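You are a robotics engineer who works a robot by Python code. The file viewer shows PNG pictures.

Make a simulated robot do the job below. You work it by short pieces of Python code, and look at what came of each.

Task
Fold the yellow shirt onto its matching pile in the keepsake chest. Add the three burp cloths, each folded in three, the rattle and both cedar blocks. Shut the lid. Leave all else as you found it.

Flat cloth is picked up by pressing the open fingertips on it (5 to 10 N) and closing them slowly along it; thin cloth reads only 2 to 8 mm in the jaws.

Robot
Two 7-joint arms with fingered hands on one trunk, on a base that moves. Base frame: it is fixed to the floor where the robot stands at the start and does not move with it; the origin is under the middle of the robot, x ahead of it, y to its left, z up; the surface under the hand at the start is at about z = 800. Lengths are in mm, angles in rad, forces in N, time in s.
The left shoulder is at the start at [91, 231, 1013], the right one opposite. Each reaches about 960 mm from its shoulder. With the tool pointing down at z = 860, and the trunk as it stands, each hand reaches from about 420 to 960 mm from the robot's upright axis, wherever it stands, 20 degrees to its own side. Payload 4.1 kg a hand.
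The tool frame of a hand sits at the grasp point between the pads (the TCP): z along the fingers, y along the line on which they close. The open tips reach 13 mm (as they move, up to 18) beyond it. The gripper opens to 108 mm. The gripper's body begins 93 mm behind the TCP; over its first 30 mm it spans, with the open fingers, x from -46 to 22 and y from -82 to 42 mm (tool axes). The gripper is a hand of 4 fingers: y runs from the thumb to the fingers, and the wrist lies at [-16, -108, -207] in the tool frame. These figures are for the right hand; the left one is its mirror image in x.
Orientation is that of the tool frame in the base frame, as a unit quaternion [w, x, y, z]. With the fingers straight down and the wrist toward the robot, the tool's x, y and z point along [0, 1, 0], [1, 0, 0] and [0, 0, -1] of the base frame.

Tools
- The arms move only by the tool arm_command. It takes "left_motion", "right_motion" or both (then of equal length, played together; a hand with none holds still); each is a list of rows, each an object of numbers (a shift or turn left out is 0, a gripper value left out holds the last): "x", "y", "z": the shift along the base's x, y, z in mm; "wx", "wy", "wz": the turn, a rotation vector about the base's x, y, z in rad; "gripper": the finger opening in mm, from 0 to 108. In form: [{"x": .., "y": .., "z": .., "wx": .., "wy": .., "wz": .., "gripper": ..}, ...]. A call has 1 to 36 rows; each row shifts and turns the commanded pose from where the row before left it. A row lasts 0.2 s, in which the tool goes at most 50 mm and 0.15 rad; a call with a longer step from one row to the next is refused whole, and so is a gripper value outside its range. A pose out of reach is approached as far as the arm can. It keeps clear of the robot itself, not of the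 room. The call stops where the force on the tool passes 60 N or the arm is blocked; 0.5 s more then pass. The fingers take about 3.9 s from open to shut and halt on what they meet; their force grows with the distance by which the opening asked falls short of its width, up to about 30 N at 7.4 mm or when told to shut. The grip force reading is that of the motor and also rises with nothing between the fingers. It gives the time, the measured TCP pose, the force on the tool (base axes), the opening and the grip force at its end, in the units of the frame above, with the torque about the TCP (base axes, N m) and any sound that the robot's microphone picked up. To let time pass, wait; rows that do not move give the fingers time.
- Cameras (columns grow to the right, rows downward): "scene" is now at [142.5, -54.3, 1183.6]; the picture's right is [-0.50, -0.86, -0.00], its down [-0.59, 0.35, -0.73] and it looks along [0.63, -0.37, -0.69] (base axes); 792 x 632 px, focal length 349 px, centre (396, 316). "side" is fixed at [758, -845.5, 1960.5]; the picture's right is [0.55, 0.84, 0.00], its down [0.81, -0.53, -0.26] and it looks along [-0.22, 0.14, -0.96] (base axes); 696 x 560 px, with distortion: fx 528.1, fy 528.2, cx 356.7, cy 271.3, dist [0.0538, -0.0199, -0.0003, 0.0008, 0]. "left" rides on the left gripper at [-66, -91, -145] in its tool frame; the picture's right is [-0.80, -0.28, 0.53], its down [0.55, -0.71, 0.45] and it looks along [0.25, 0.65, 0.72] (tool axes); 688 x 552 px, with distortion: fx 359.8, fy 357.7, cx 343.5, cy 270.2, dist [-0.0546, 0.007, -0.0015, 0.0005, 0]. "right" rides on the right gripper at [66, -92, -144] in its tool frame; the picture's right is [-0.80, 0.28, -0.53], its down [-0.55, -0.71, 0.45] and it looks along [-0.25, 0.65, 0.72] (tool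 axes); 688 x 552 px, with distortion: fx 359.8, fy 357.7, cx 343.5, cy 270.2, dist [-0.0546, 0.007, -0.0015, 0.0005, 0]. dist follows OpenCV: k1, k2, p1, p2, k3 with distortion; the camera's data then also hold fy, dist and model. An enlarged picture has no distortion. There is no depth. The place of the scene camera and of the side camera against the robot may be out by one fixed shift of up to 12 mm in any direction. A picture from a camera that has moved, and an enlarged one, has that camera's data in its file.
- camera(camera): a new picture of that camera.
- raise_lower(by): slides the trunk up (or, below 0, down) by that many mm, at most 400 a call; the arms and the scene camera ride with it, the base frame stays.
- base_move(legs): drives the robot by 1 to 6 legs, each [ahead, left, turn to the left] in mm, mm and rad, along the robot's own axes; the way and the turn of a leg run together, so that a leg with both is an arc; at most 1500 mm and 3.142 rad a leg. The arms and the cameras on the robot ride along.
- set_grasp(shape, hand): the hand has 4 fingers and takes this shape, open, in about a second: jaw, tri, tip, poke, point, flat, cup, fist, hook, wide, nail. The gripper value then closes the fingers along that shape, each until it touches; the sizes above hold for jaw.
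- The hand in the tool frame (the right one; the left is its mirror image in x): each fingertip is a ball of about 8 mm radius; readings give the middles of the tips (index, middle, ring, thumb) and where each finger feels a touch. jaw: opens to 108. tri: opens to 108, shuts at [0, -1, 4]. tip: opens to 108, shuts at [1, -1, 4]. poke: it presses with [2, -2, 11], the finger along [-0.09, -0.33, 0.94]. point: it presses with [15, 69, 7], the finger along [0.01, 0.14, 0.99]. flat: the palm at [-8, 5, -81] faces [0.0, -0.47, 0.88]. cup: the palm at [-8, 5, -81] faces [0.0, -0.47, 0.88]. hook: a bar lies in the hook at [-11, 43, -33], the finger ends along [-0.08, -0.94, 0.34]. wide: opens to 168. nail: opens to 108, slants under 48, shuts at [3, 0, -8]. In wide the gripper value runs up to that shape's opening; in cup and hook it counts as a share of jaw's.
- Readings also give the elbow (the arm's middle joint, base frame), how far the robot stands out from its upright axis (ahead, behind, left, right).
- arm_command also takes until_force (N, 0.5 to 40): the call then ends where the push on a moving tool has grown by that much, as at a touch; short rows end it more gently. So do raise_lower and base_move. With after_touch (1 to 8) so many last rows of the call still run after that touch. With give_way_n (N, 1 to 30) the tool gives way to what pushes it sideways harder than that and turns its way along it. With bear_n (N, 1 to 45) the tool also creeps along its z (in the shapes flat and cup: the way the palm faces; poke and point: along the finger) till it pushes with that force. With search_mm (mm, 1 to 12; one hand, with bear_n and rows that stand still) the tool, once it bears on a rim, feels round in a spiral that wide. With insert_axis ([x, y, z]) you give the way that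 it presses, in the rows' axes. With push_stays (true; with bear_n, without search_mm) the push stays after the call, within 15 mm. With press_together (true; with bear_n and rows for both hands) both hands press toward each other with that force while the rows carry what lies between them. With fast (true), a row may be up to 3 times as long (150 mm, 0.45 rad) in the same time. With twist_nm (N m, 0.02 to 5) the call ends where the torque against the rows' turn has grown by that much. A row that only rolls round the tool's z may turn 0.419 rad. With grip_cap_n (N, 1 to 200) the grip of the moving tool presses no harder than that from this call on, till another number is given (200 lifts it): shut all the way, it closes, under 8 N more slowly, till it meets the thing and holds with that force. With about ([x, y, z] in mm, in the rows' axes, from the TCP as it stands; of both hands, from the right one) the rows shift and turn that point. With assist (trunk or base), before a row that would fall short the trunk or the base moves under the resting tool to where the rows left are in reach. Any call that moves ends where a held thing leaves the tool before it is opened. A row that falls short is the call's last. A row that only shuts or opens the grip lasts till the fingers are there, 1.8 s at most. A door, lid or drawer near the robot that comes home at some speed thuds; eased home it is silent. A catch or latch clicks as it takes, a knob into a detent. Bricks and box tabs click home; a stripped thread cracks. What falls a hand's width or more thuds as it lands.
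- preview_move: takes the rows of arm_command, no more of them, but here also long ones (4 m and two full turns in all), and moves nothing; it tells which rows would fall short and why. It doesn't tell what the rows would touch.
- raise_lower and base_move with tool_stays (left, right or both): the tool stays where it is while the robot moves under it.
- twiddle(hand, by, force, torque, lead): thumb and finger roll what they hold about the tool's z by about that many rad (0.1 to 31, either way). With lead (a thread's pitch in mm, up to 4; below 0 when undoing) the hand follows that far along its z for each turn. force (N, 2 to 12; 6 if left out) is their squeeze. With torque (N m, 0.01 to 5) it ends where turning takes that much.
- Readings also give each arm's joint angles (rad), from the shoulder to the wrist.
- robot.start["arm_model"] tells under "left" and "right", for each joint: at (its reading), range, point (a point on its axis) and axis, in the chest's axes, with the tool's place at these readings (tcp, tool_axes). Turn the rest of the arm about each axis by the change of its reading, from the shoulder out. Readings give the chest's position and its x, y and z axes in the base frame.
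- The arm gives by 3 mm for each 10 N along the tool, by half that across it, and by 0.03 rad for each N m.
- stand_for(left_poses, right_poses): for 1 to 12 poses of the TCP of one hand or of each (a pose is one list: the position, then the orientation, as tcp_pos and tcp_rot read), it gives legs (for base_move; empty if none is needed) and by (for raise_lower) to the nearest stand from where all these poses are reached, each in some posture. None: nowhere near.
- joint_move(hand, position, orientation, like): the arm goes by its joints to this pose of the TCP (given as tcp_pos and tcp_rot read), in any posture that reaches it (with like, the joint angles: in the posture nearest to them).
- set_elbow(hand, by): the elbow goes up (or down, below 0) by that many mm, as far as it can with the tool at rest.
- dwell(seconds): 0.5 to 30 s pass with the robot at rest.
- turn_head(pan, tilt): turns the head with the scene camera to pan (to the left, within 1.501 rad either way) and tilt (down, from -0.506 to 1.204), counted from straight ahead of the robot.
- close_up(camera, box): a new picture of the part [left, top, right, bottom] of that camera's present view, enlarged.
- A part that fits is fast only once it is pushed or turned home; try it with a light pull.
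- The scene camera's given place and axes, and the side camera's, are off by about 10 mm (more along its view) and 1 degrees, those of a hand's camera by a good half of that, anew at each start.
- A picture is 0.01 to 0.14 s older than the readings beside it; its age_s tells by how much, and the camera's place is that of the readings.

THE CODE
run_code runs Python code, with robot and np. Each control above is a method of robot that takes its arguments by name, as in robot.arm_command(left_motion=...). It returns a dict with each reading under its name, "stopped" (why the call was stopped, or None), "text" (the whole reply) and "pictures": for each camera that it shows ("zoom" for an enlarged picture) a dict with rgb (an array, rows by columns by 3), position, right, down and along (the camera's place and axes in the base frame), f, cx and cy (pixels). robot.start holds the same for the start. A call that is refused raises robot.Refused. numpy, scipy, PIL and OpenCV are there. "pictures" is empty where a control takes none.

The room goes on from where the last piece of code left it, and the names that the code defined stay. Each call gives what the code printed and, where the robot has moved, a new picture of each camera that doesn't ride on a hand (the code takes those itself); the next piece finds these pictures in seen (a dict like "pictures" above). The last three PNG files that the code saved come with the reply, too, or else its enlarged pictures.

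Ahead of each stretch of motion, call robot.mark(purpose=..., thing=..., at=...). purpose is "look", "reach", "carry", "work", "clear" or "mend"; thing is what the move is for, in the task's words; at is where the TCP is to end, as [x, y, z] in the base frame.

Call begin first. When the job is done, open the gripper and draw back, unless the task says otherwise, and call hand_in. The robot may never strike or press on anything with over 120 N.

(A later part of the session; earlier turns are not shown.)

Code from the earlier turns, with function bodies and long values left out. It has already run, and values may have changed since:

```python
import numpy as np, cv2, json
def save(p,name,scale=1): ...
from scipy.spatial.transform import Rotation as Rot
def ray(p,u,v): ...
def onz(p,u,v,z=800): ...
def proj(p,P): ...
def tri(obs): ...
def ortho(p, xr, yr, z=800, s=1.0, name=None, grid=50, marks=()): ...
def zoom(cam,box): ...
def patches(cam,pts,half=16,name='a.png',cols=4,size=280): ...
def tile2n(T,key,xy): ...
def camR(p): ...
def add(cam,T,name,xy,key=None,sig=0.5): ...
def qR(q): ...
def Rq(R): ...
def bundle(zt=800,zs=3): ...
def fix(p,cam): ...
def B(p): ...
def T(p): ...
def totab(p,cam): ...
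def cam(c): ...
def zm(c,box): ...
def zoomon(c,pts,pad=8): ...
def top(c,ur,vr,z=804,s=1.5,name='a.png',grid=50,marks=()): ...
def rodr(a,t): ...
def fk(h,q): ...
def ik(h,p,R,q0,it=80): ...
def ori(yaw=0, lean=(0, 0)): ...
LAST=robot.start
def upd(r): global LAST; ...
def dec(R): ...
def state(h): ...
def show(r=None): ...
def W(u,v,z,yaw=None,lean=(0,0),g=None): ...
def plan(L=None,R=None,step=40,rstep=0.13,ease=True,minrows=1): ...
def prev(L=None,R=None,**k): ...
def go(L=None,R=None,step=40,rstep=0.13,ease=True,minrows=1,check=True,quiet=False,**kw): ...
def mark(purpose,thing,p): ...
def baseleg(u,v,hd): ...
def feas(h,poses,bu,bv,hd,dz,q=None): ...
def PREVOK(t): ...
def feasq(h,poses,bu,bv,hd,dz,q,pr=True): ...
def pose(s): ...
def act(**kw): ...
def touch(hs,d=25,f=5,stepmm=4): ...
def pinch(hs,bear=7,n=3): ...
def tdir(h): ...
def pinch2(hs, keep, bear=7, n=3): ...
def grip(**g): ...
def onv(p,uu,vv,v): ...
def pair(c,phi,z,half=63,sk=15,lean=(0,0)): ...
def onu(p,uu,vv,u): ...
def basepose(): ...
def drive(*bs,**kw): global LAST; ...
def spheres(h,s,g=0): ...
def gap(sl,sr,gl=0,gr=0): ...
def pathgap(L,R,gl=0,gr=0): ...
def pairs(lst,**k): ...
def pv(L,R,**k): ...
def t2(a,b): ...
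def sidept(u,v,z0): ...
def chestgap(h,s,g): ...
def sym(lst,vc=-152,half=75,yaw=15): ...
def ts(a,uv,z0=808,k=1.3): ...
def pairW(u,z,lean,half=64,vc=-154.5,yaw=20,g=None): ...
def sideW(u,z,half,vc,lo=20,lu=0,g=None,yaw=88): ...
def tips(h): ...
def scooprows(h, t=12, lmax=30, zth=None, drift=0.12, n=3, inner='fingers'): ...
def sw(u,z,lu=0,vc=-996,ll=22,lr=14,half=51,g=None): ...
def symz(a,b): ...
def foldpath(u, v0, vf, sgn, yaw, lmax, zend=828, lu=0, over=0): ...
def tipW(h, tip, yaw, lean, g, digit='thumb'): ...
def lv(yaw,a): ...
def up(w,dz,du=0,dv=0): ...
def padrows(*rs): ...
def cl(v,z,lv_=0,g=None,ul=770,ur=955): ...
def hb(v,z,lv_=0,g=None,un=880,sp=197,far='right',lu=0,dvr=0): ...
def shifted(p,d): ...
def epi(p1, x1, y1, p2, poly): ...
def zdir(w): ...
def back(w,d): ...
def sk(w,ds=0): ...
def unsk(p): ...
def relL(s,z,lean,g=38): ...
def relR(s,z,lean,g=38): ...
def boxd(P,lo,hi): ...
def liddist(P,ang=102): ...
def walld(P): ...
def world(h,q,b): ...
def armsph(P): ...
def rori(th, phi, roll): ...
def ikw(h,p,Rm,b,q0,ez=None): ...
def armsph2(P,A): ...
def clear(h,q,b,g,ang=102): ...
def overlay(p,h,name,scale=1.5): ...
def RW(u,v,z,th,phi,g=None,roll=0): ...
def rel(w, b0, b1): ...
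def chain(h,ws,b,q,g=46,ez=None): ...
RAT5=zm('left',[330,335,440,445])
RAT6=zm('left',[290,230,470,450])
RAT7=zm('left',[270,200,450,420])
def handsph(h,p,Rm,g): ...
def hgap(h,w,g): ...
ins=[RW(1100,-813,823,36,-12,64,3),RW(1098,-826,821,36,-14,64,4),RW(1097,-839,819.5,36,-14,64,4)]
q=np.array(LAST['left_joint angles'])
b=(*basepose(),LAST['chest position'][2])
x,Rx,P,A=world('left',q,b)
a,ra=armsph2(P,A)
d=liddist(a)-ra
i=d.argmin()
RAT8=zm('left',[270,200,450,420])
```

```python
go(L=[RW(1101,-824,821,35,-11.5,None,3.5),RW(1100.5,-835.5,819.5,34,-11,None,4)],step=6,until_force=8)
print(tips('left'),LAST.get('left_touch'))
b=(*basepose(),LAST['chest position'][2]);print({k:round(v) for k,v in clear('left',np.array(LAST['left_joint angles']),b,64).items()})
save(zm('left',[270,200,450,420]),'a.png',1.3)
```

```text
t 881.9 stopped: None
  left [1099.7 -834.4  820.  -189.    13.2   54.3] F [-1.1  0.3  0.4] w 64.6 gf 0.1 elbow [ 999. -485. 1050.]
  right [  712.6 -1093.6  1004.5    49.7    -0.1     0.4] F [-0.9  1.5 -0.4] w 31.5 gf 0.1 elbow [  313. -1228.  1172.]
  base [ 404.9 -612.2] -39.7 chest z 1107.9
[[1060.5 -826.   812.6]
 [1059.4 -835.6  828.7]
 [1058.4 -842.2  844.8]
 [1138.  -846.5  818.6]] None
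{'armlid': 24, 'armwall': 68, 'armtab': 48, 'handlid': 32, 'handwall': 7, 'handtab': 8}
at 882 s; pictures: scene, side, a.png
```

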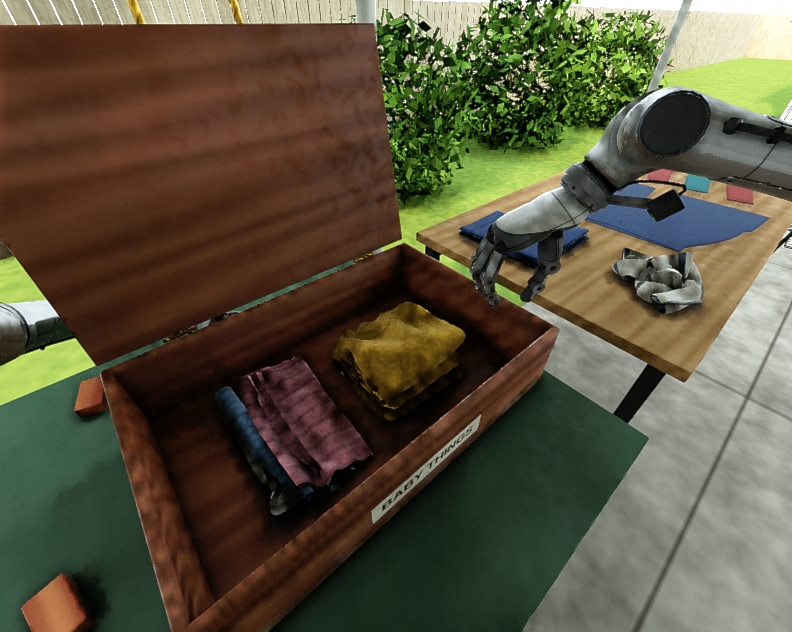

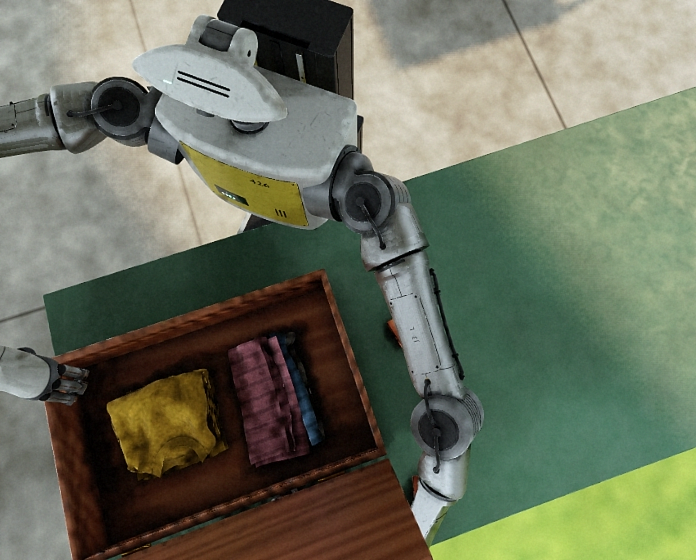

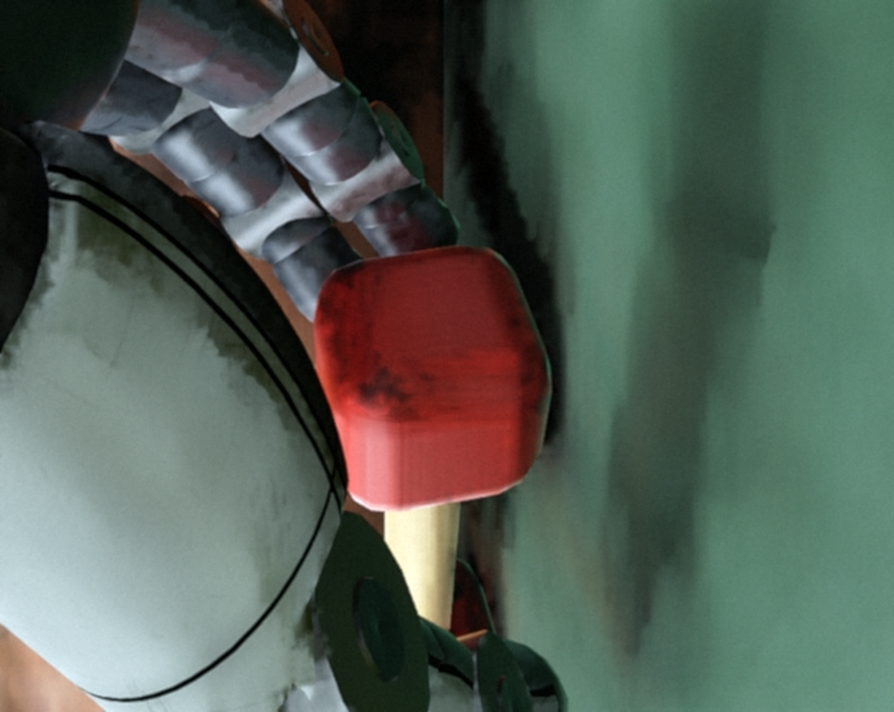

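```python
d=B([0.3,3.5,0])
r=act(left_motion=[{'x':float(d[0]),'y':float(d[1]),'gripper':50.},{'gripper':0.},{'z':0.}],grip_cap_n=18);show(r)
print(tips('left'),LAST['left_fingertips'],LAST.get('left_touch'))
save(zm('left',[270,200,450,420]),'a.png',1.3)
```

```text
t 884.3 stopped: None
  left [1100.1 -830.6  820.1 -189.1   13.2   54.3] F [-2.2 -0.7  0.8] w 25.8 gf 17.5 elbow [ 999. -483. 1051.]
  right [  712.5 -1093.5  1004.6    49.7    -0.1     0.4] F [-1.   1.4 -0.5] w 31.5 gf 0.0 elbow [  313. -1228.  1172.]
  base [ 404.8 -612.1] -39.7 chest z 1107.9
  ! left_touch: [[-8.0, 14.7, 5.0], [9.8, 15.7, 3.9], [23.3, 11.7, 8.0], [1.6, -18.9, 2.8]]
[[1080.5 -825.6  811.8]
 [1077.5 -835.3  826.9]
 [1085.2 -843.1  844.3]
 [1123.  -838.2  818.9]] [[-8.6, 19.6, 4.5], [9.5, 21.7, 4.4], [27.8, 13.8, -0.6], [2.0, -24.0, 2.3]] [[-8.0, 14.7, 5.0], [9.8, 15.7, 3.9], [23.3, 11.7, 8.0], [1.6, -18.9, 2.8]]
at 884 s; pictures: scene, side, a.png
```

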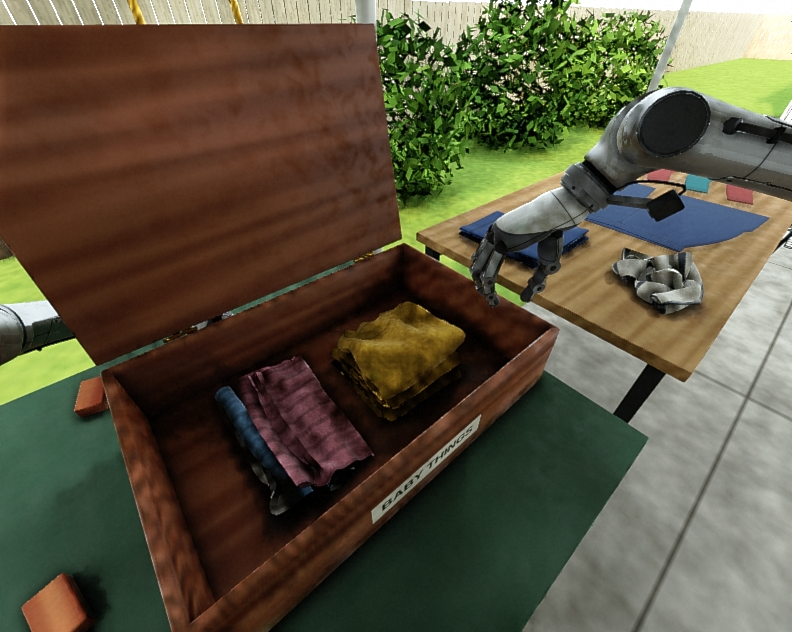

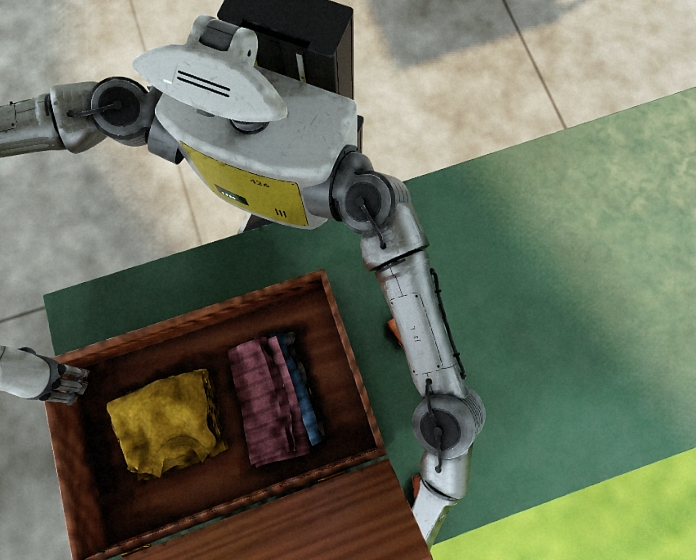

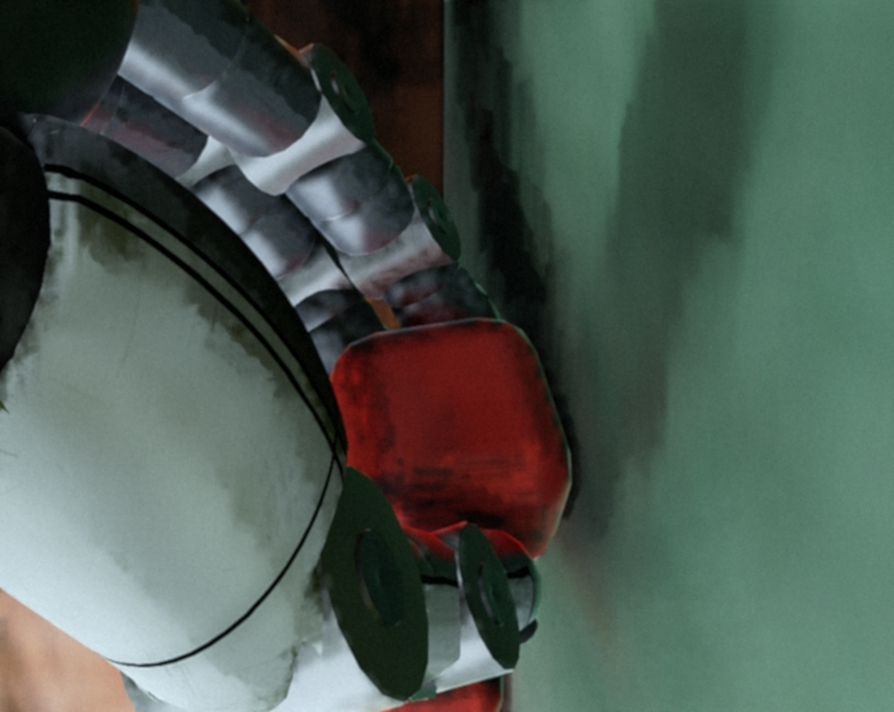

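```python
mark('carry','rattle',[830,-665,840])
outp=[RW(1102,-826,832,34,-10,None,3),RW(1112,-780,846,34,-7,None,2),RW(1124,-700,862,34,-2,None,0)]
chain('left',outp,b,np.array(LAST['left_joint angles']),30)
go(L=outp,step=18)
print(LAST['left_fingertips'],LAST.get('left_touch'))
pL=cam('left');save(pL,'a.png',1.3);RH1=zm('left',[270,230,450,480]);save(RH1,'b.png',1.3)
```

```text
[1102. -826.  832. -188.   12.   55.] e 0.0 [ 1.13  1.02 -1.64  0.91 -0.17  1.51 -0.12] elb [1007. -470. 1060.] [39, 84, 56, 24, 10, 15]
   [1112. -780.  846. -186.    8.   55.] e 0.0 [ 1.11  1.15 -1.62  1.03 -0.18  1.47 -0.12] elb [1004. -422. 1079.] [79, 116, 72, 21, 18, 28]
   [1124. -700.  862. -182.    2.   56.] e 0.0 [ 1.05  1.35 -1.6   1.18 -0.17  1.42 -0.16] elb [ 986. -350. 1108.] [91, 126, 93, 18, 27, 43]
t 886.8 stopped: None
  left [1124.3 -699.8  861.6 -181.7    2.2   56.2] F [-1.9 -1.5 -0.6] w 25.0 gf 18.1 elbow [ 981. -350. 1108.]
  right [  713.1 -1093.2  1004.5    49.7    -0.1     0.4] F [-0.7  1.5 -0.7] w 31.5 gf 0.0 elbow [  313. -1228.  1171.]
  base [ 404.8 -612.2] -39.7 chest z 1107.3
  ! left_touch: [[-8.6, 15.5, 5.6], [10.3, 16.4, 4.1], -, [1.3, -19.7, 2.9]]
[[-8.6, 19.6, 4.5], [8.9, 22.3, 4.8], [26.7, 12.7, 0.3], [2.0, -24.0, 2.3]] [[-8.6, 15.5, 5.6], [10.3, 16.4, 4.1], None, [1.3, -19.7, 2.9]]
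at 887 s; pictures: scene, side, a.png, b.png
```

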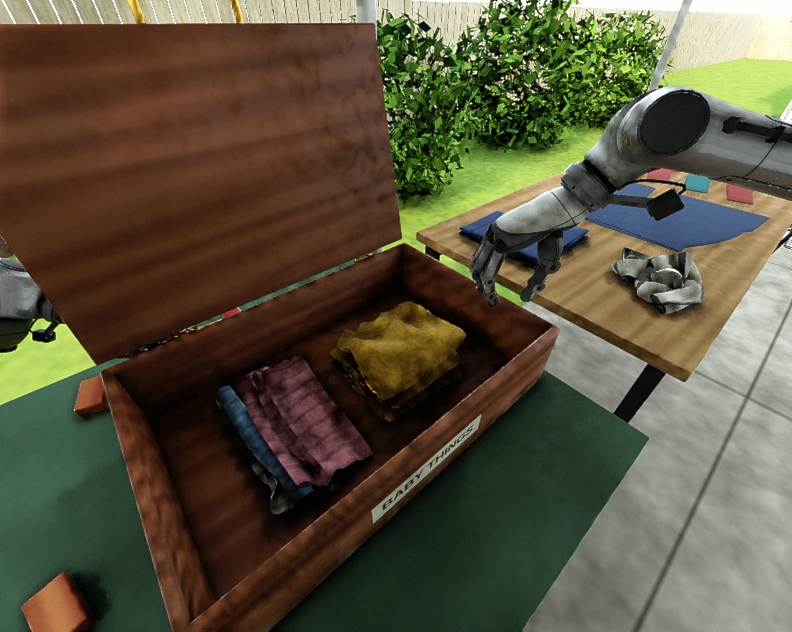

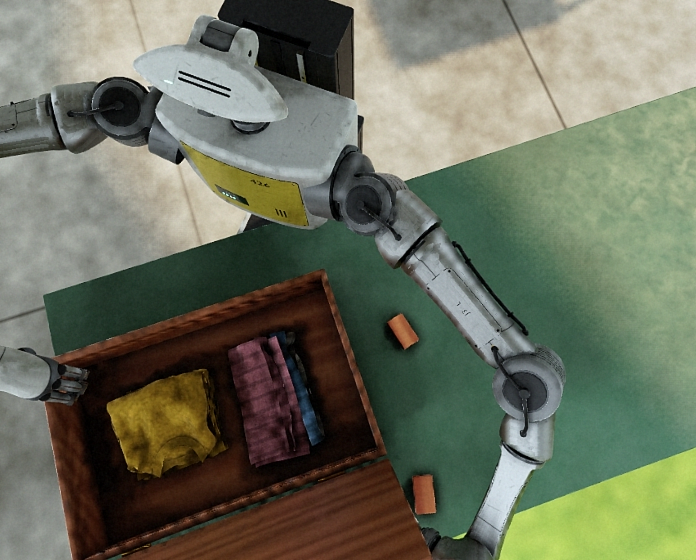

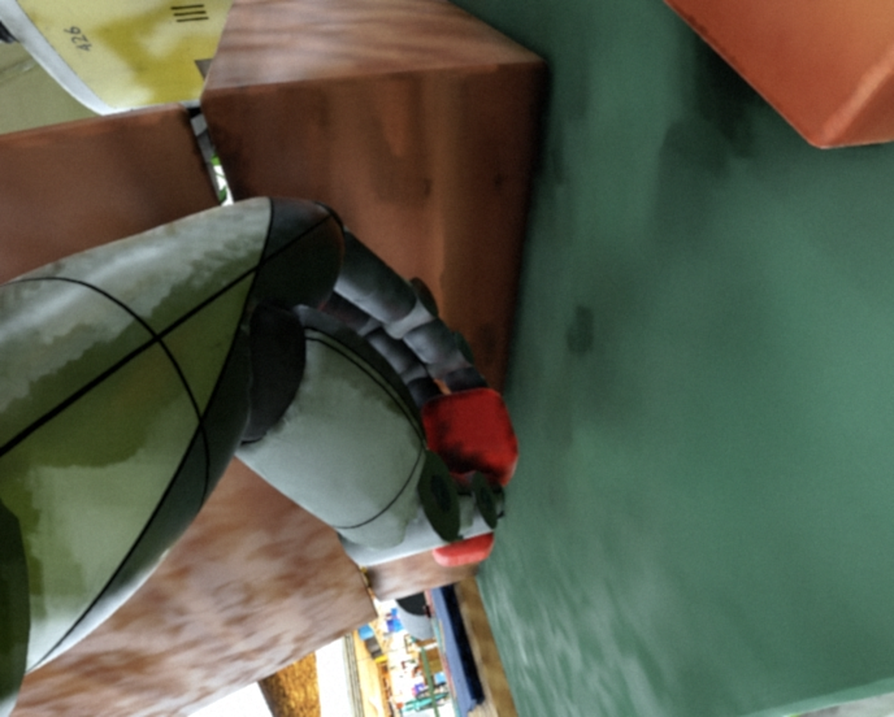

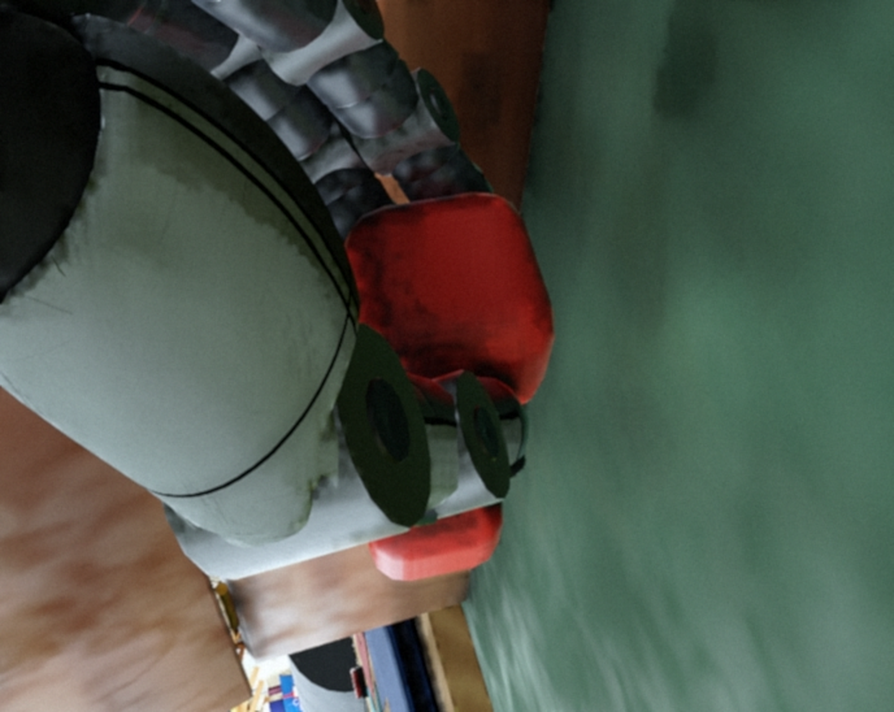

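```python
def clothd(P):
    return np.min([boxd(P,(735,-800,800),(990,-700,860)),boxd(P,(737,-830,800),(990,-800,852)),boxd(P,(738,-855,800),(990,-830,842)),boxd(P,(755,-1100,800),(937,-892,902))],0)
RATN=np.array([-2,-2,2.]);RATF=RATN+97*np.array([0.56,0.02,0.83])
def placegap(u,v,th,phi,roll,g=44,z=None,pr=False):
    Rm=rori(th,phi,roll);zf=(Rm@RATF)[2];zz=817+17-min(zf,(Rm@RATN)[2]) if z is None else z
    p=np.array([u,v,zz]);P,r=handsph('left',p,Rm,g);Q=np.array([p+Rm@RATN,p+Rm@RATF])
    o=[(walld(P)-r).min(),(clothd(P)-r).min(),(walld(Q)-20).min(),(clothd(Q)-20).min()]
    if pr: print(u,v,round(zz),th,phi,roll,np.round(o),(walld(P)-r).argmin(),(clothd(P)-r).argmin(),Q.round())
    return min(o)
res=[]
for th in (42,46,50):
    best=max(((placegap(u,v,th,phi,roll),u,v,th,phi,roll) for u in range(715,745,4) for v in range(-900,-850,6) for phi in range(-26,1,4) for roll in (0,5,10,15)))
    placegap(*best[1:],pr=True)
top('side',(650,900),(-1020,-760),830,3,'a.png')
save(zoomon('scene',[(660,-800,933),(660,-1020,933),(800,-1020,860),(800,-800,820),(660,-800,820)]),'b.png',1.2)
```

```text
735 -876 850 42 -2 5 [ 3.  4. 40.  2.] 2 19 [[ 737. -876.  847.]
 [ 730. -972.  834.]]
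731 -876 856 46 -2 15 [ 4.  4. 32.  4.] 2 19 [[ 732. -876.  853.]
 [ 722. -971.  834.]]
727 -870 863 50 -10 15 [ 6.  6. 13.  5.] 2 19 [[ 728. -870.  859.]
 [ 703. -960.  834.]]
at 887 s; pictures: a.png, b.png
```

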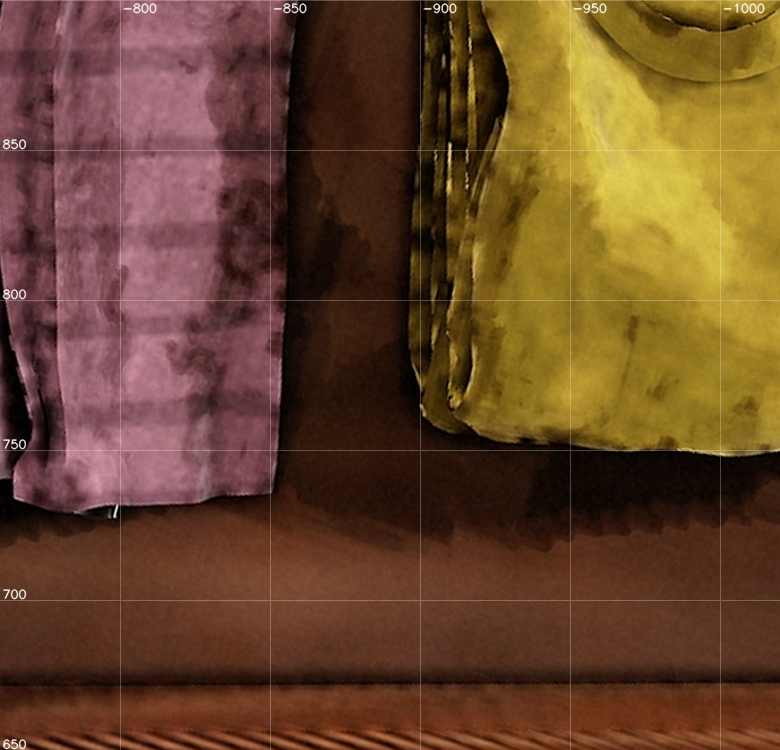

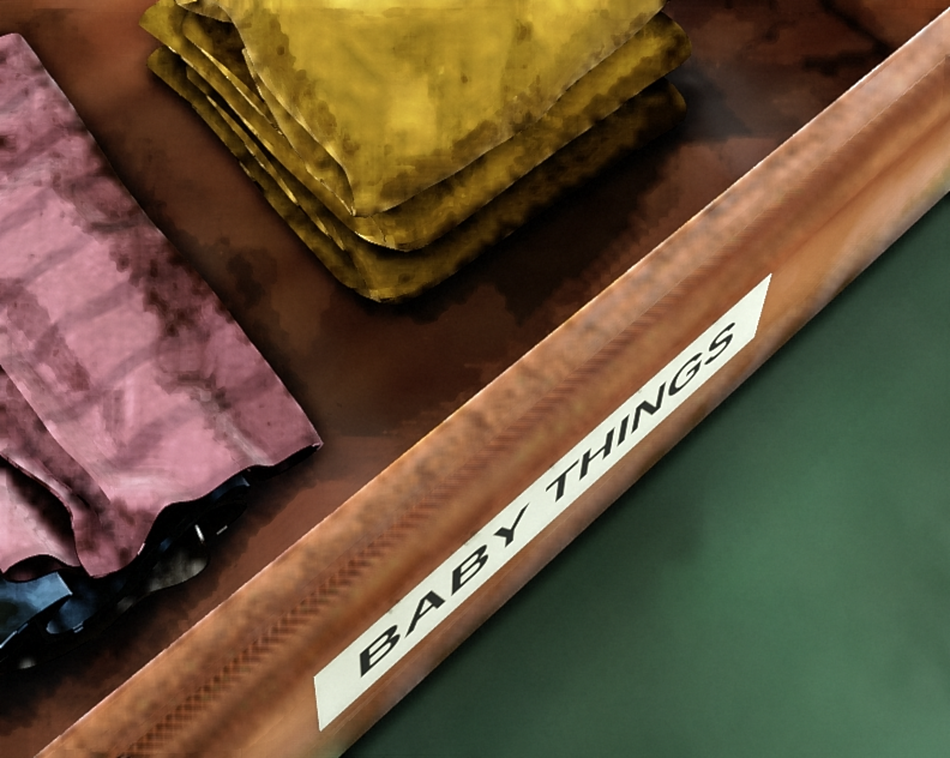

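```python
cp=[RW(1130,-570,880,36,4),RW(1105,-445,935,40,10),RW(980,-440,1010,44,8),RW(830,-620,1035,48,-2),RW(742,-830,985,50,-9,None,8),RW(731,-871,915,50,-10,None,13)]
fin=RW(729,-872,863,50,-10,None,13)
qn=chain('left',cp+[fin],b,np.array(LAST['left_joint angles']),28)
out,_=plan(cp,None,step=45)
p=state('left')[:3].copy();Rm=ori(state('left')[3],state('left')[4:]);o=[]
for r_ in out['left_motion']:
    p=p+T([r_['x'],r_['y'],r_['z']]);Rm=Rot.from_rotvec(T([r_['wx'],r_['wy'],r_['wz']])).as_matrix()@Rm
    P,r=handsph('left',p,Rm,28);P=np.r_[P,[p+Rm@RATN,p+Rm@RATF]];r=np.r_[r,24,24]
    o.append((round((walld(P)-r).min()),round((liddist(P)-r).min()),round((clothd(P)-r).min())))
print(o);print(pv(cp,None,step=45))
print(gap(fin['s'],state('right'),28,32))
```

```text
[1130. -570.  880. -176.   -4.   54.] e 0.0 [ 0.96  1.59 -1.63  1.25 -0.13  1.49 -0.24] elb [ 946. -274. 1148.] [155, 156, 121, 37, 50, 61]
   [1105. -445.  935. -170.   -9.   49.] e 0.0 [ 0.92  1.87 -1.67  1.34 -0.13  1.58 -0.25] elb [ 881. -214. 1209.] [245, 156, 190, 127, 136, 117]
   [ 980. -440. 1010. -172.   -6.   46.] e 0.0 [ 0.95  2.23 -1.58  1.8  -0.23  1.51 -0.11] elb [ 775. -173. 1283.] [234, 156, 253, 160, 158, 192]
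   [ 830. -620. 1035. -182.    1.   42.] e 0.0 [ 1.08  2.08 -1.29  2.34 -0.35  1.11  0.46] elb [ 824. -189. 1260.] [130, 157, 255, 128, 84, 217]
   [ 742. -830.  985. -186.   13.   39.] e 0.0 [ 1.4   1.26 -1.51  2.2  -0.53  0.72  0.93] elb [1002. -418. 1176.] [64, 131, 235, 133, 59, 170]
   [ 731. -871.  915. -185.   18.   38.] e 0.0 [ 1.27  1.08 -1.54  2.06 -0.53  0.68  0.83] elb [1012. -469. 1114.] [20, 72, 149, 113, 16, 99]
   [ 729. -872.  863. -185.   18.   38.] e 0.0 [ 1.19  1.03 -1.57  2.02 -0.57  0.65  0.75] elb [1010. -475. 1080.] [14, 30, 97, 104, 10, 47]
[(29, 17, 92), (30, 15, 114), (35, 18, 120), (57, 44, 130), (78, 68, 150), (80, 65, 176), (84, 68, 192), (71, 55, 189), (55, 43, 183), (59, 49, 183), (66, 70, 187), (61, 88, 181), (51, 107, 166), (48, 134, 147), (59, 159, 132), (75, 137, 125), (76, 125, 124), (86, 119, 121), (102, 122, 108), (80, 129, 76), (60, 134, 53), (41, 134, 42), (26, 130, 31), (18, 119, 19), (14, 113, 8)]
(25, 'every row is in reach')
(195, 8, 0)
at 887 s; pictures: scene, side
```

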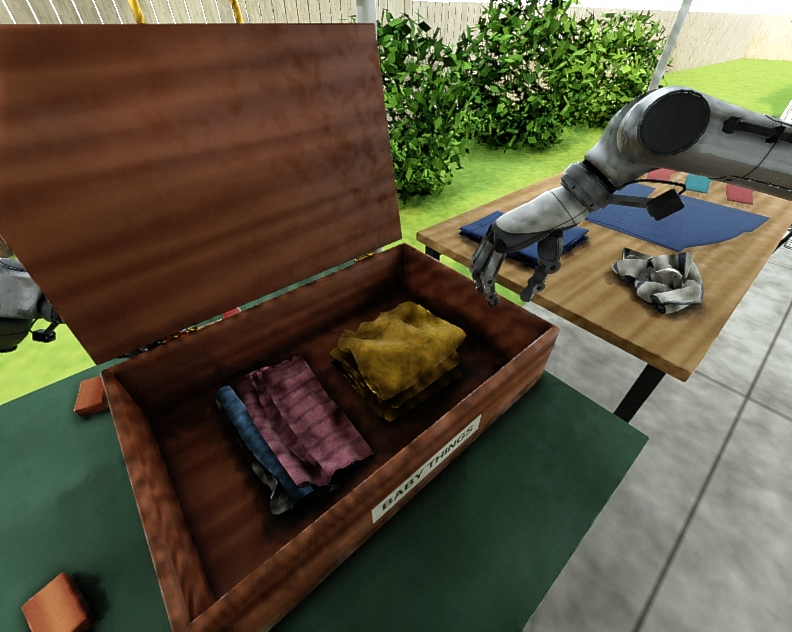

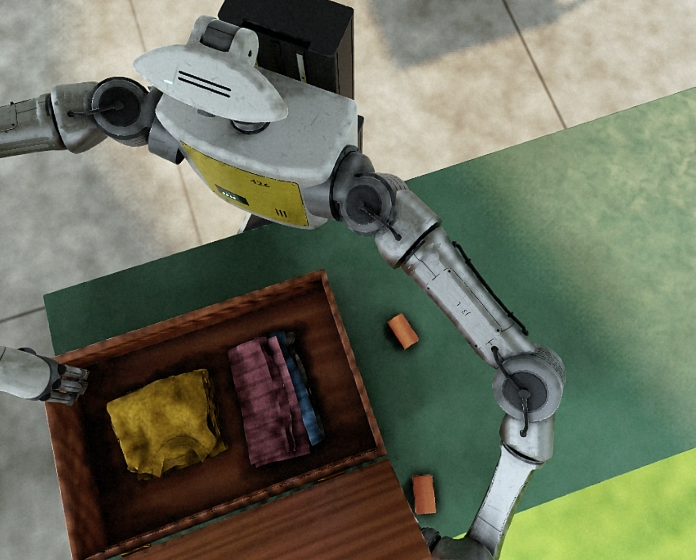

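```python
b2=(*basepose(),LAST['chest position'][2]);S3=(280,-690,-22,b2[3])
Lp=[RW(1130,-570,880,36,4),RW(1105,-445,935,40,8),RW(990,-450,1010,44,2),RW(880,-620,1035,48,-14)]
rp=rel(W(680,-1130,1010,68,(0,0)),b2,S3);print(rp);s0=state('right')
Rp=[dict(s=s0+(rp['s']-s0)*t,g=None) for t in (0.2,0.5,0.8,1)]
ql=chain('left',Lp,b2,np.array(LAST['left_joint angles']),28);qr=chain('right',Rp[-1:],b2,np.array(LAST['right_joint angles']),32)
print('at S3',world('left',ql,S3)[0].round(),world('right',qr,S3)[0].round())
chain('left',[RW(742,-780,1000,50,-6,None,6),RW(731,-871,915,50,-10,None,13),fin],S3,ql,28)
print(pv(Lp,Rp,step=45))
```

```text
{'s': array([  651.80254529, -1153.13468785,  1010.        ,    50.26900946,     0.        ,     0.        ]), 'g': None}
   [1130. -570.  880. -176.   -4.   54.] e 0.0 [ 0.96  1.59 -1.63  1.25 -0.13  1.49 -0.24] elb [ 946. -274. 1147.] [155, 155, 121, 37, 50, 61]
   [1105. -445.  935. -172.   -7.   50.] e 0.0 [ 0.93  1.86 -1.66  1.31 -0.15  1.62 -0.26] elb [ 886. -217. 1205.] [245, 155, 191, 127, 136, 117]
   [ 990. -450. 1010. -178.   -2.   46.] e 0.0 [ 0.97  2.15 -1.55  1.73 -0.28  1.59 -0.1 ] elb [ 801. -179. 1268.] [215, 155, 252, 149, 152, 192]
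   [ 880. -620. 1035. -194.   10.   41.] e 0.0 [ 1.18  1.9  -1.35  2.09 -0.41  1.38  0.38] elb [ 878. -219. 1232.] [60, 157, 256, 56, 84, 217]
   [  652. -1153.  1010.    50.     0.     0.] e 0.0 [ 1.23  1.43 -0.89  2.01  2.21 -1.23 -0.71] elb [  255. -1223.  1182.] [420, 199, 258, 341, 64, 197]
at S3 [ 735. -553. 1035.] [  680. -1130.  1010.]
   [ 742. -780. 1000. -184.    9.   39.] e 0.0 [ 1.41  1.19 -1.45  1.87 -0.46  1.19  0.69] elb [ 802. -347. 1171.] [117, 125, 254, 148, 69, 184]
   [ 731. -871.  915. -185.   18.   38.] e 0.0 [ 1.34  0.87 -1.52  1.63 -0.44  1.18  0.62] elb [ 835. -450. 1104.] [89, 65, 150, 113, 16, 99]
   [ 729. -872.  863. -185.   18.   38.] e 0.0 [ 1.27  0.83 -1.55  1.58 -0.48  1.15  0.55] elb [ 833. -456. 1074.] [84, 23, 99, 104, 10, 47]
(16, 'every row is in reach')
at 887 s; pictures: scene, side
```

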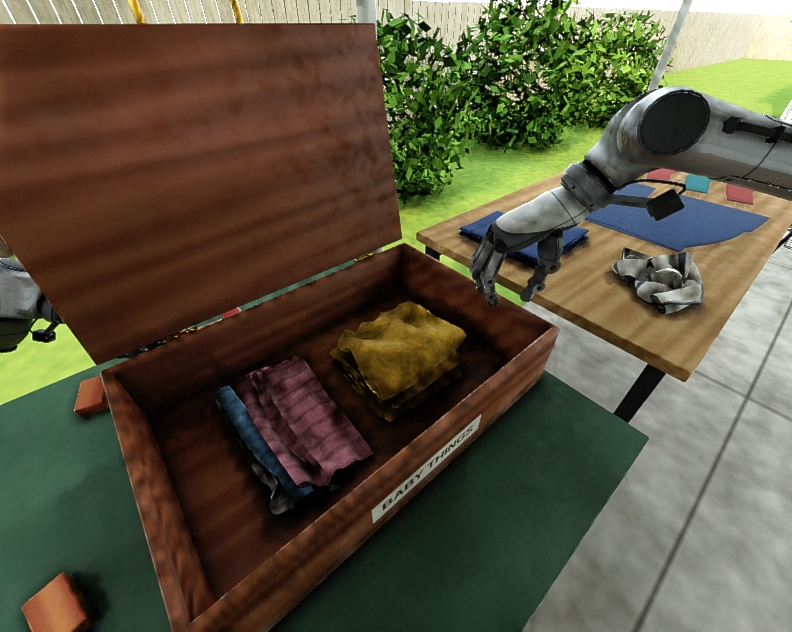

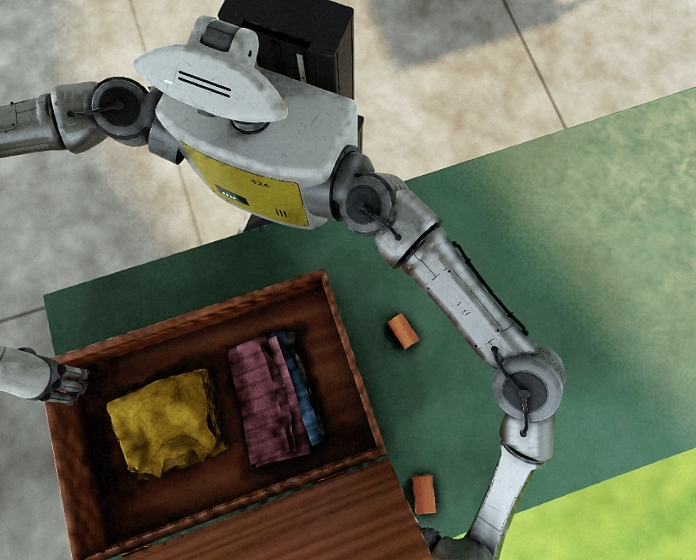

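```python
mark('carry','rattle',fin['s'])
go(L=Lp,R=Rp,step=42)
print(LAST.get('left_touch'))
drive(S3[:3])
b=(*basepose(),LAST['chest position'][2])
RH2=cam('side');RH3=cam('scene')
s=state('left');Rm=ori(s[3],s[4:]);pts=[s[:3]+Rm@RATN,s[:3]+Rm@RATF]
z1=zoomon('side',pts,35);z2=zoomon('scene',pts,45);save(z1,'a.png',1);save(z2,'b.png',1)
print([proj(z1,p).round() for p in pts],[proj(z2,p).round() for p in pts])
```

```text
t 891.2 stopped: None
  left [ 880.3 -621.  1034.3 -193.9   10.    41. ] F [ 0.  -0.5  0.8] w 24.0 gf 17.7 elbow [ 874. -217. 1232.]
  right [  652.3 -1153.7  1009.6    50.3    -0.1     0.4] F [-0.9  1.4 -0.5] w 31.5 gf 0.1 elbow [  253. -1221.  1176.]
  base [ 404.8 -612.2] -39.7 chest z 1107.9
  ! left_touch: [[-9.8, 13.8, 5.3], [9.4, 16.3, 4.0], -, [0.1, -19.2, 3.5]]
[[-9.8, 13.8, 5.3], [9.4, 16.3, 4.0], None, [0.1, -19.2, 3.5]]
t 893.2 stopped: None
  left [ 736.6 -552.7 1034.3 -176.5   -2.9   41.9] F [-0.6 -1.5  0.5] w 23.8 gf 18.1 elbow [ 608. -170. 1232.]
  right [  679.7 -1129.8  1009.7    67.9     0.1    -0. ] F [-2.1  2.   0.5] w 31.5 gf 0.1 elbow [  319. -1314.  1176.]
  base [ 275.6 -684. ] -22.4 chest z 1107.9
  ! left_touch: [[-9.3, 14.0, 5.1], [10.1, 15.9, 4.8], -, [1.3, -18.9, 2.5]]
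[array([490., 222.]), array([210., 345.])] [array([181., 349.]), array([618., 289.])]
at 893 s; pictures: scene, side, a.png, b.png
```

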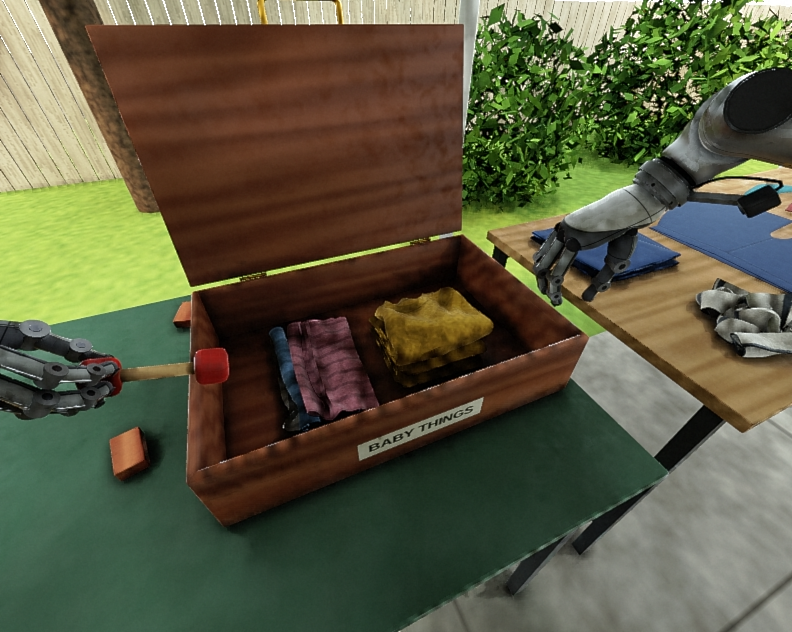

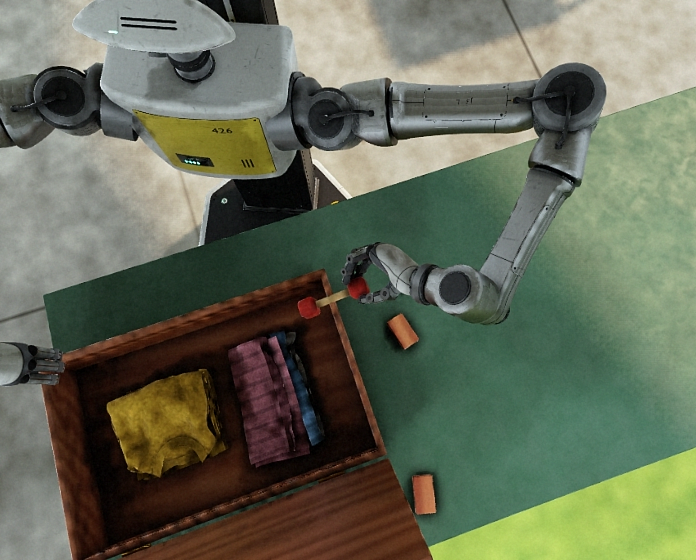

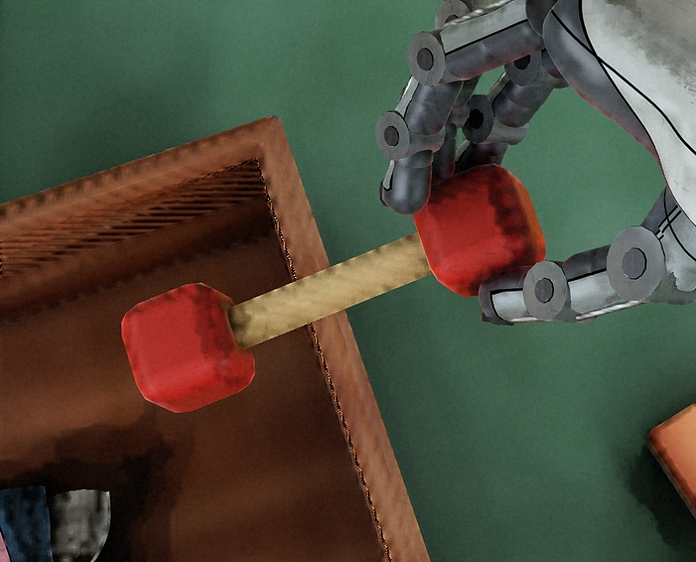

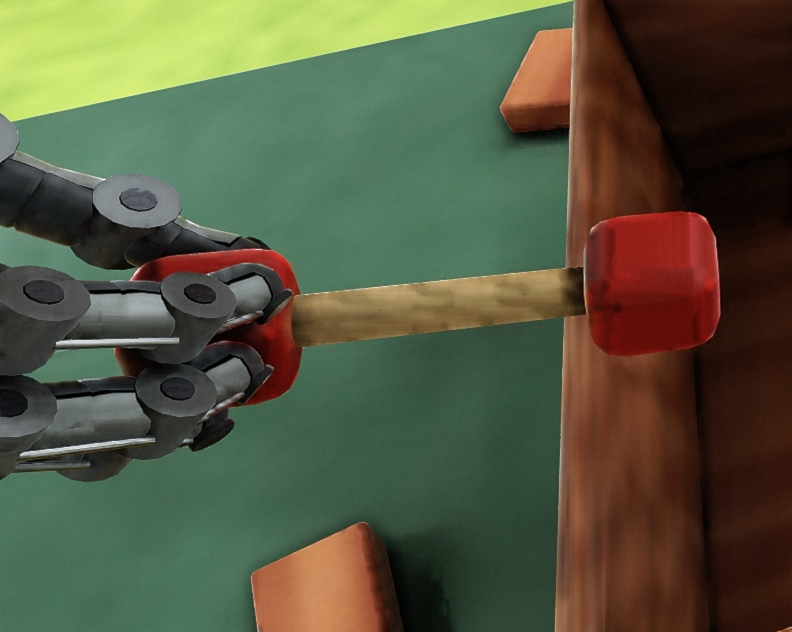

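```python
n_,e1=tri([(z1,480,230),(z2,205,328)]);f_,e2=tri([(z1,188,348),(z2,652,284)]);print(n_,e1,f_,e2,np.linalg.norm(f_-n_),Rm.T@(n_-s[:3]),Rm.T@(f_-s[:3]),Rm.T@(f_-n_))
RATF=RATN+Rm.T@(f_-n_)
for th in (46,50,54):
    best=max(((placegap(u,v,th,phi,roll),u,v,th,phi,roll) for u in range(715,745,2) for v in range(-890,-850,4) for phi in range(-22,1,3) for roll in (5,10,15)))
    placegap(*best[1:],pr=True)
```

```text
[ 740.91789235 -557.27599877 1033.94117082] [0.9, 0.9] [ 741.53709328 -654.30879647 1007.32011777] [1.0, 1.0] 100.62021519367629 [ 3.35117916 -4.06075014  3.53813893] [57.49512613  1.59431832 88.16012729] [54.14394697  5.65506846 84.62198835]
735 -874 860 46 -4 5 [ 4.  5. 32.  4.] 2 19 [[ 737. -874.  857.]
 [ 722. -971.  834.]]
735 -874 865 50 -1 15 [ 8.  7. 31.  6.] 2 19 [[ 736. -874.  862.]
 [ 721. -969.  834.]]
735 -866 872 54 -10 10 [ 9. 10. 19.  9.] 12 19 [[ 737. -866.  869.]
 [ 709. -956.  834.]]
at 893 s; pictures: none, as the robot has not moved
```

```python
placegap(734,-872,49,-4,11,pr=True)
Lp=[RW(738,-760,1005,48,0,None,4),RW(735,-862,950,49,-4,None,10),RW(734,-872,885,49,-4,None,11)]
chain('left',Lp+[RW(734,-872,860,49,-4,None,11)],b,np.array(LAST['left_joint angles']),28)
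go(L=Lp,step=32)
b=(*basepose(),LAST['chest position'][2]);print({k:round(v) for k,v in clear('left',np.array(LAST['left_joint angles']),b,28).items()})
top('side',(640,900),(-1020,-740),850,3,'a.png');save(cam('left'),'b.png',1.3)
```

```text
734 -872 864 49 -4 11 [ 6.  7. 28.  5.] 2 19 [[ 735. -872.  861.]
 [ 718. -967.  834.]]
   [ 738. -760. 1005. -178.    3.   42.] e 0.0 [ 1.31  1.28 -1.33  1.96 -0.52  1.1   0.76] elb [ 782. -307. 1161.] [137, 126, 259, 170, 70, 189]
   [ 735. -862.  950. -180.   11.   41.] e 0.0 [ 1.32  0.95 -1.41  1.71 -0.51  1.09  0.74] elb [ 827. -418. 1112.] [107, 87, 191, 136, 34, 135]
   [ 734. -872.  885. -180.   12.   40.] e 0.0 [ 1.23  0.88 -1.45  1.65 -0.54  1.06  0.66] elb [ 827. -431. 1073.] [95, 31, 123, 120, 9, 70]
   [ 734. -872.  860. -180.   12.   40.] e 0.0 [ 1.2   0.86 -1.46  1.62 -0.56  1.06  0.63] elb [ 825. -433. 1059.] [92, 11, 98, 115, 9, 45]
t 896.5 stopped: None
  left [ 733.2 -872.3  885.  -180.1   12.    40.6] F [-0.8 -0.2  1.9] w 23.7 gf 18.0 elbow [ 821. -428. 1061.]
  right [  679.  -1130.6  1009.8    67.9    -0.     -0.1] F [-1.   1.   0.9] w 31.5 gf 0.0 elbow [  318. -1313.  1176.]
  base [ 275.7 -683.9] -22.4 chest z 1107.3
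  ! left_touch: [[-8.5, 13.8, 5.0], [10.6, 15.7, 4.8], -, [1.2, -18.6, 3.5]]
{'armlid': 96, 'armwall': 29, 'armtab': 127, 'handlid': 123, 'handwall': 8, 'handtab': 74}
at 896 s; pictures: scene, side, a.png, b.png
```

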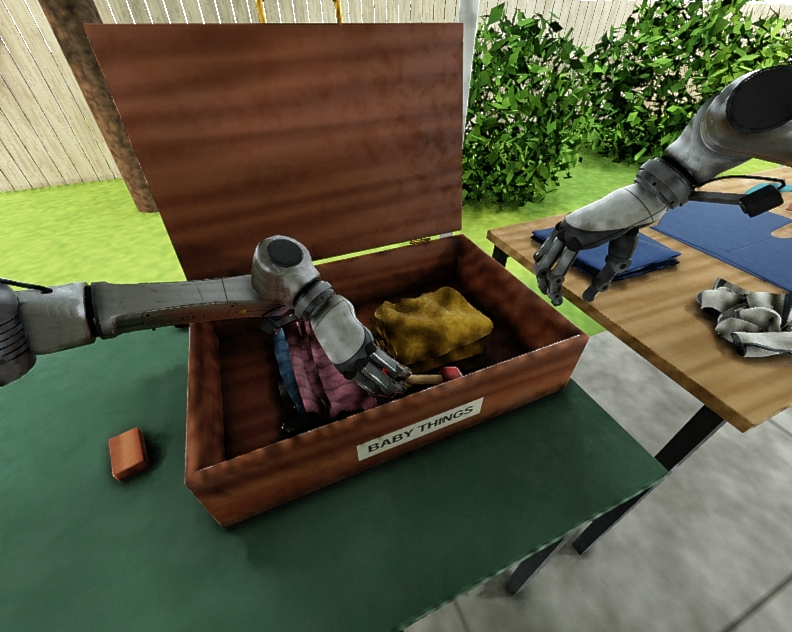

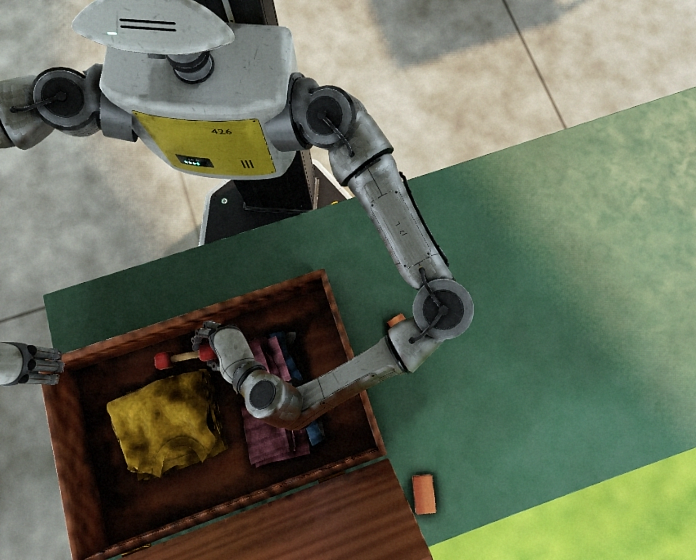

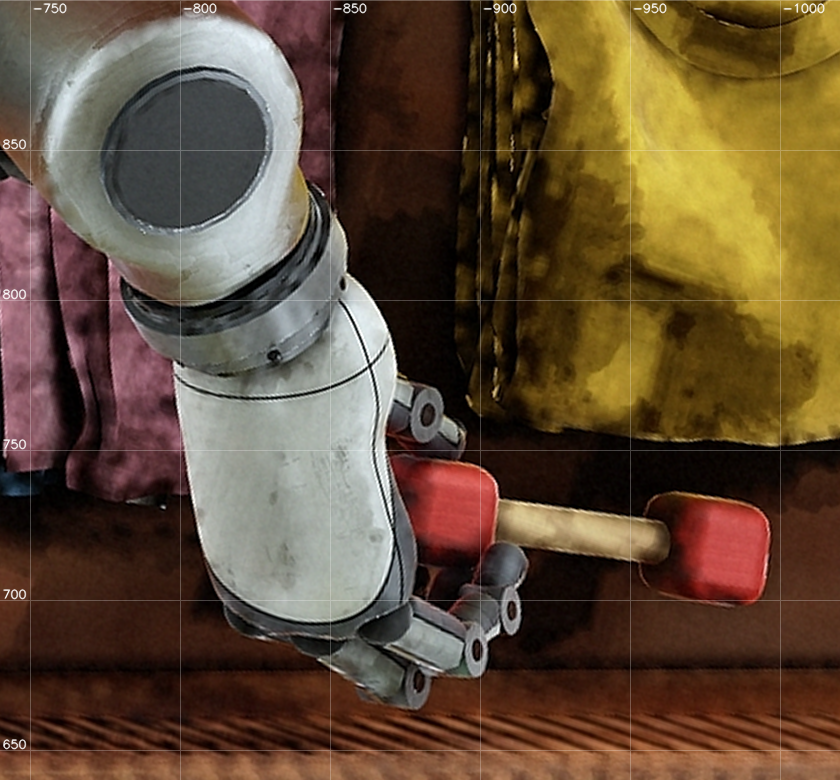

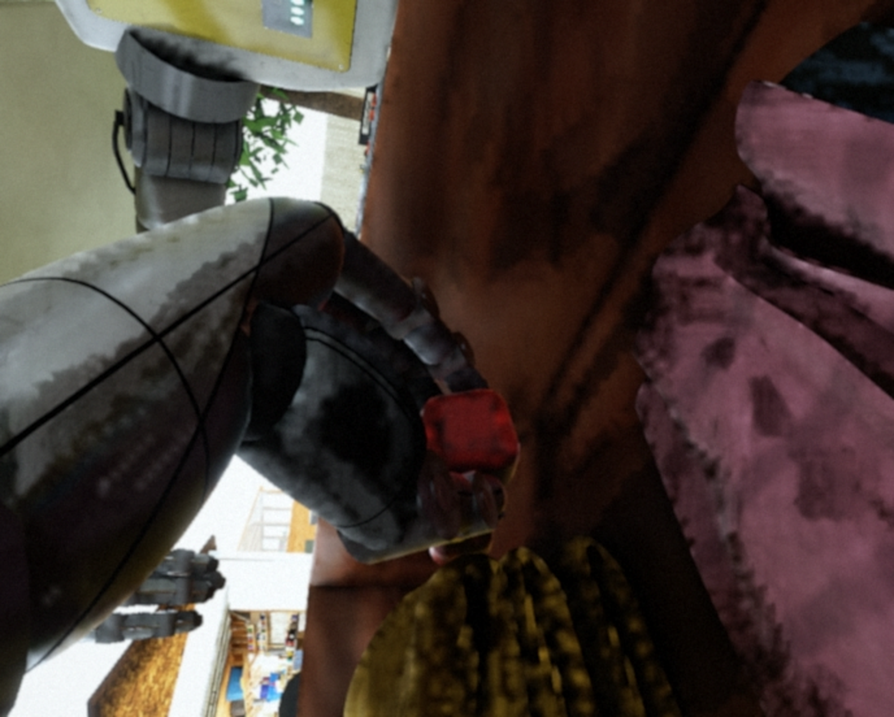

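```python
r=upd(robot.set_elbow(hand='left',by=50));show(r)
b=(*basepose(),LAST['chest position'][2]);print({k:round(v) for k,v in clear('left',np.array(LAST['left_joint angles']),b,28).items()})
r=act(left_motion=[{'z':-5.}]*6,until_force=5);show(r)
print({k:round(v) for k,v in clear('left',np.array(LAST['left_joint angles']),b,28).items()},tips('left'))
top('side',(640,900),(-1020,-740),835,3,'a.png');save(zm('left',[260,230,520,480]),'b.png',1.3)
```

```text
t 897.6 stopped: None
  left [ 733.5 -872.7  884.7 -180.    12.    40.5] F [-0.5 -0.9  1.2] w 23.8 gf 17.8 elbow [ 828. -436. 1114.]
  right [  679.4 -1130.7  1009.3    67.9     0.1    -0.1] F [-1.   1.7 -0.2] w 31.5 gf 0.0 elbow [  318. -1314.  1178.]
  base [ 275.7 -683.9] -22.4 chest z 1110.5
  ! left_touch: [[-9.0, 14.5, 5.0], [9.7, 15.7, 4.2], -, [1.2, -18.4, 3.3]]
{'armlid': 102, 'armwall': 44, 'armtab': 128, 'handlid': 122, 'handwall': 10, 'handtab': 73}
t 899.3 stopped: None
  left [ 733.8 -872.4  854.7 -179.9   12.    40.5] F [-1.1 -0.8  2.5] w 24.0 gf 17.7 elbow [ 827. -438. 1095.]
  right [  679.2 -1130.8  1009.6    67.9     0.1    -0.1] F [-0.9  1.8 -0.4] w 31.5 gf 0.1 elbow [  318. -1314.  1178.]
  base [ 275.7 -683.9] -22.4 chest z 1110.5
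  ! left_touch: [[-9.4, 13.7, 5.7], [10.1, 16.6, 4.2], -, [0.7, -18.6, 3.4]]
{'armlid': 98, 'armwall': 20, 'armtab': 98, 'handlid': 115, 'handwall': 9, 'handtab': 43} [[ 713.1 -867.4  849.6]
 [ 712.4 -881.3  862.4]
 [ 723.2 -892.1  874.1]
 [ 756.8 -877.3  848.7]]
at 899 s; pictures: scene, side, a.png, b.png
```

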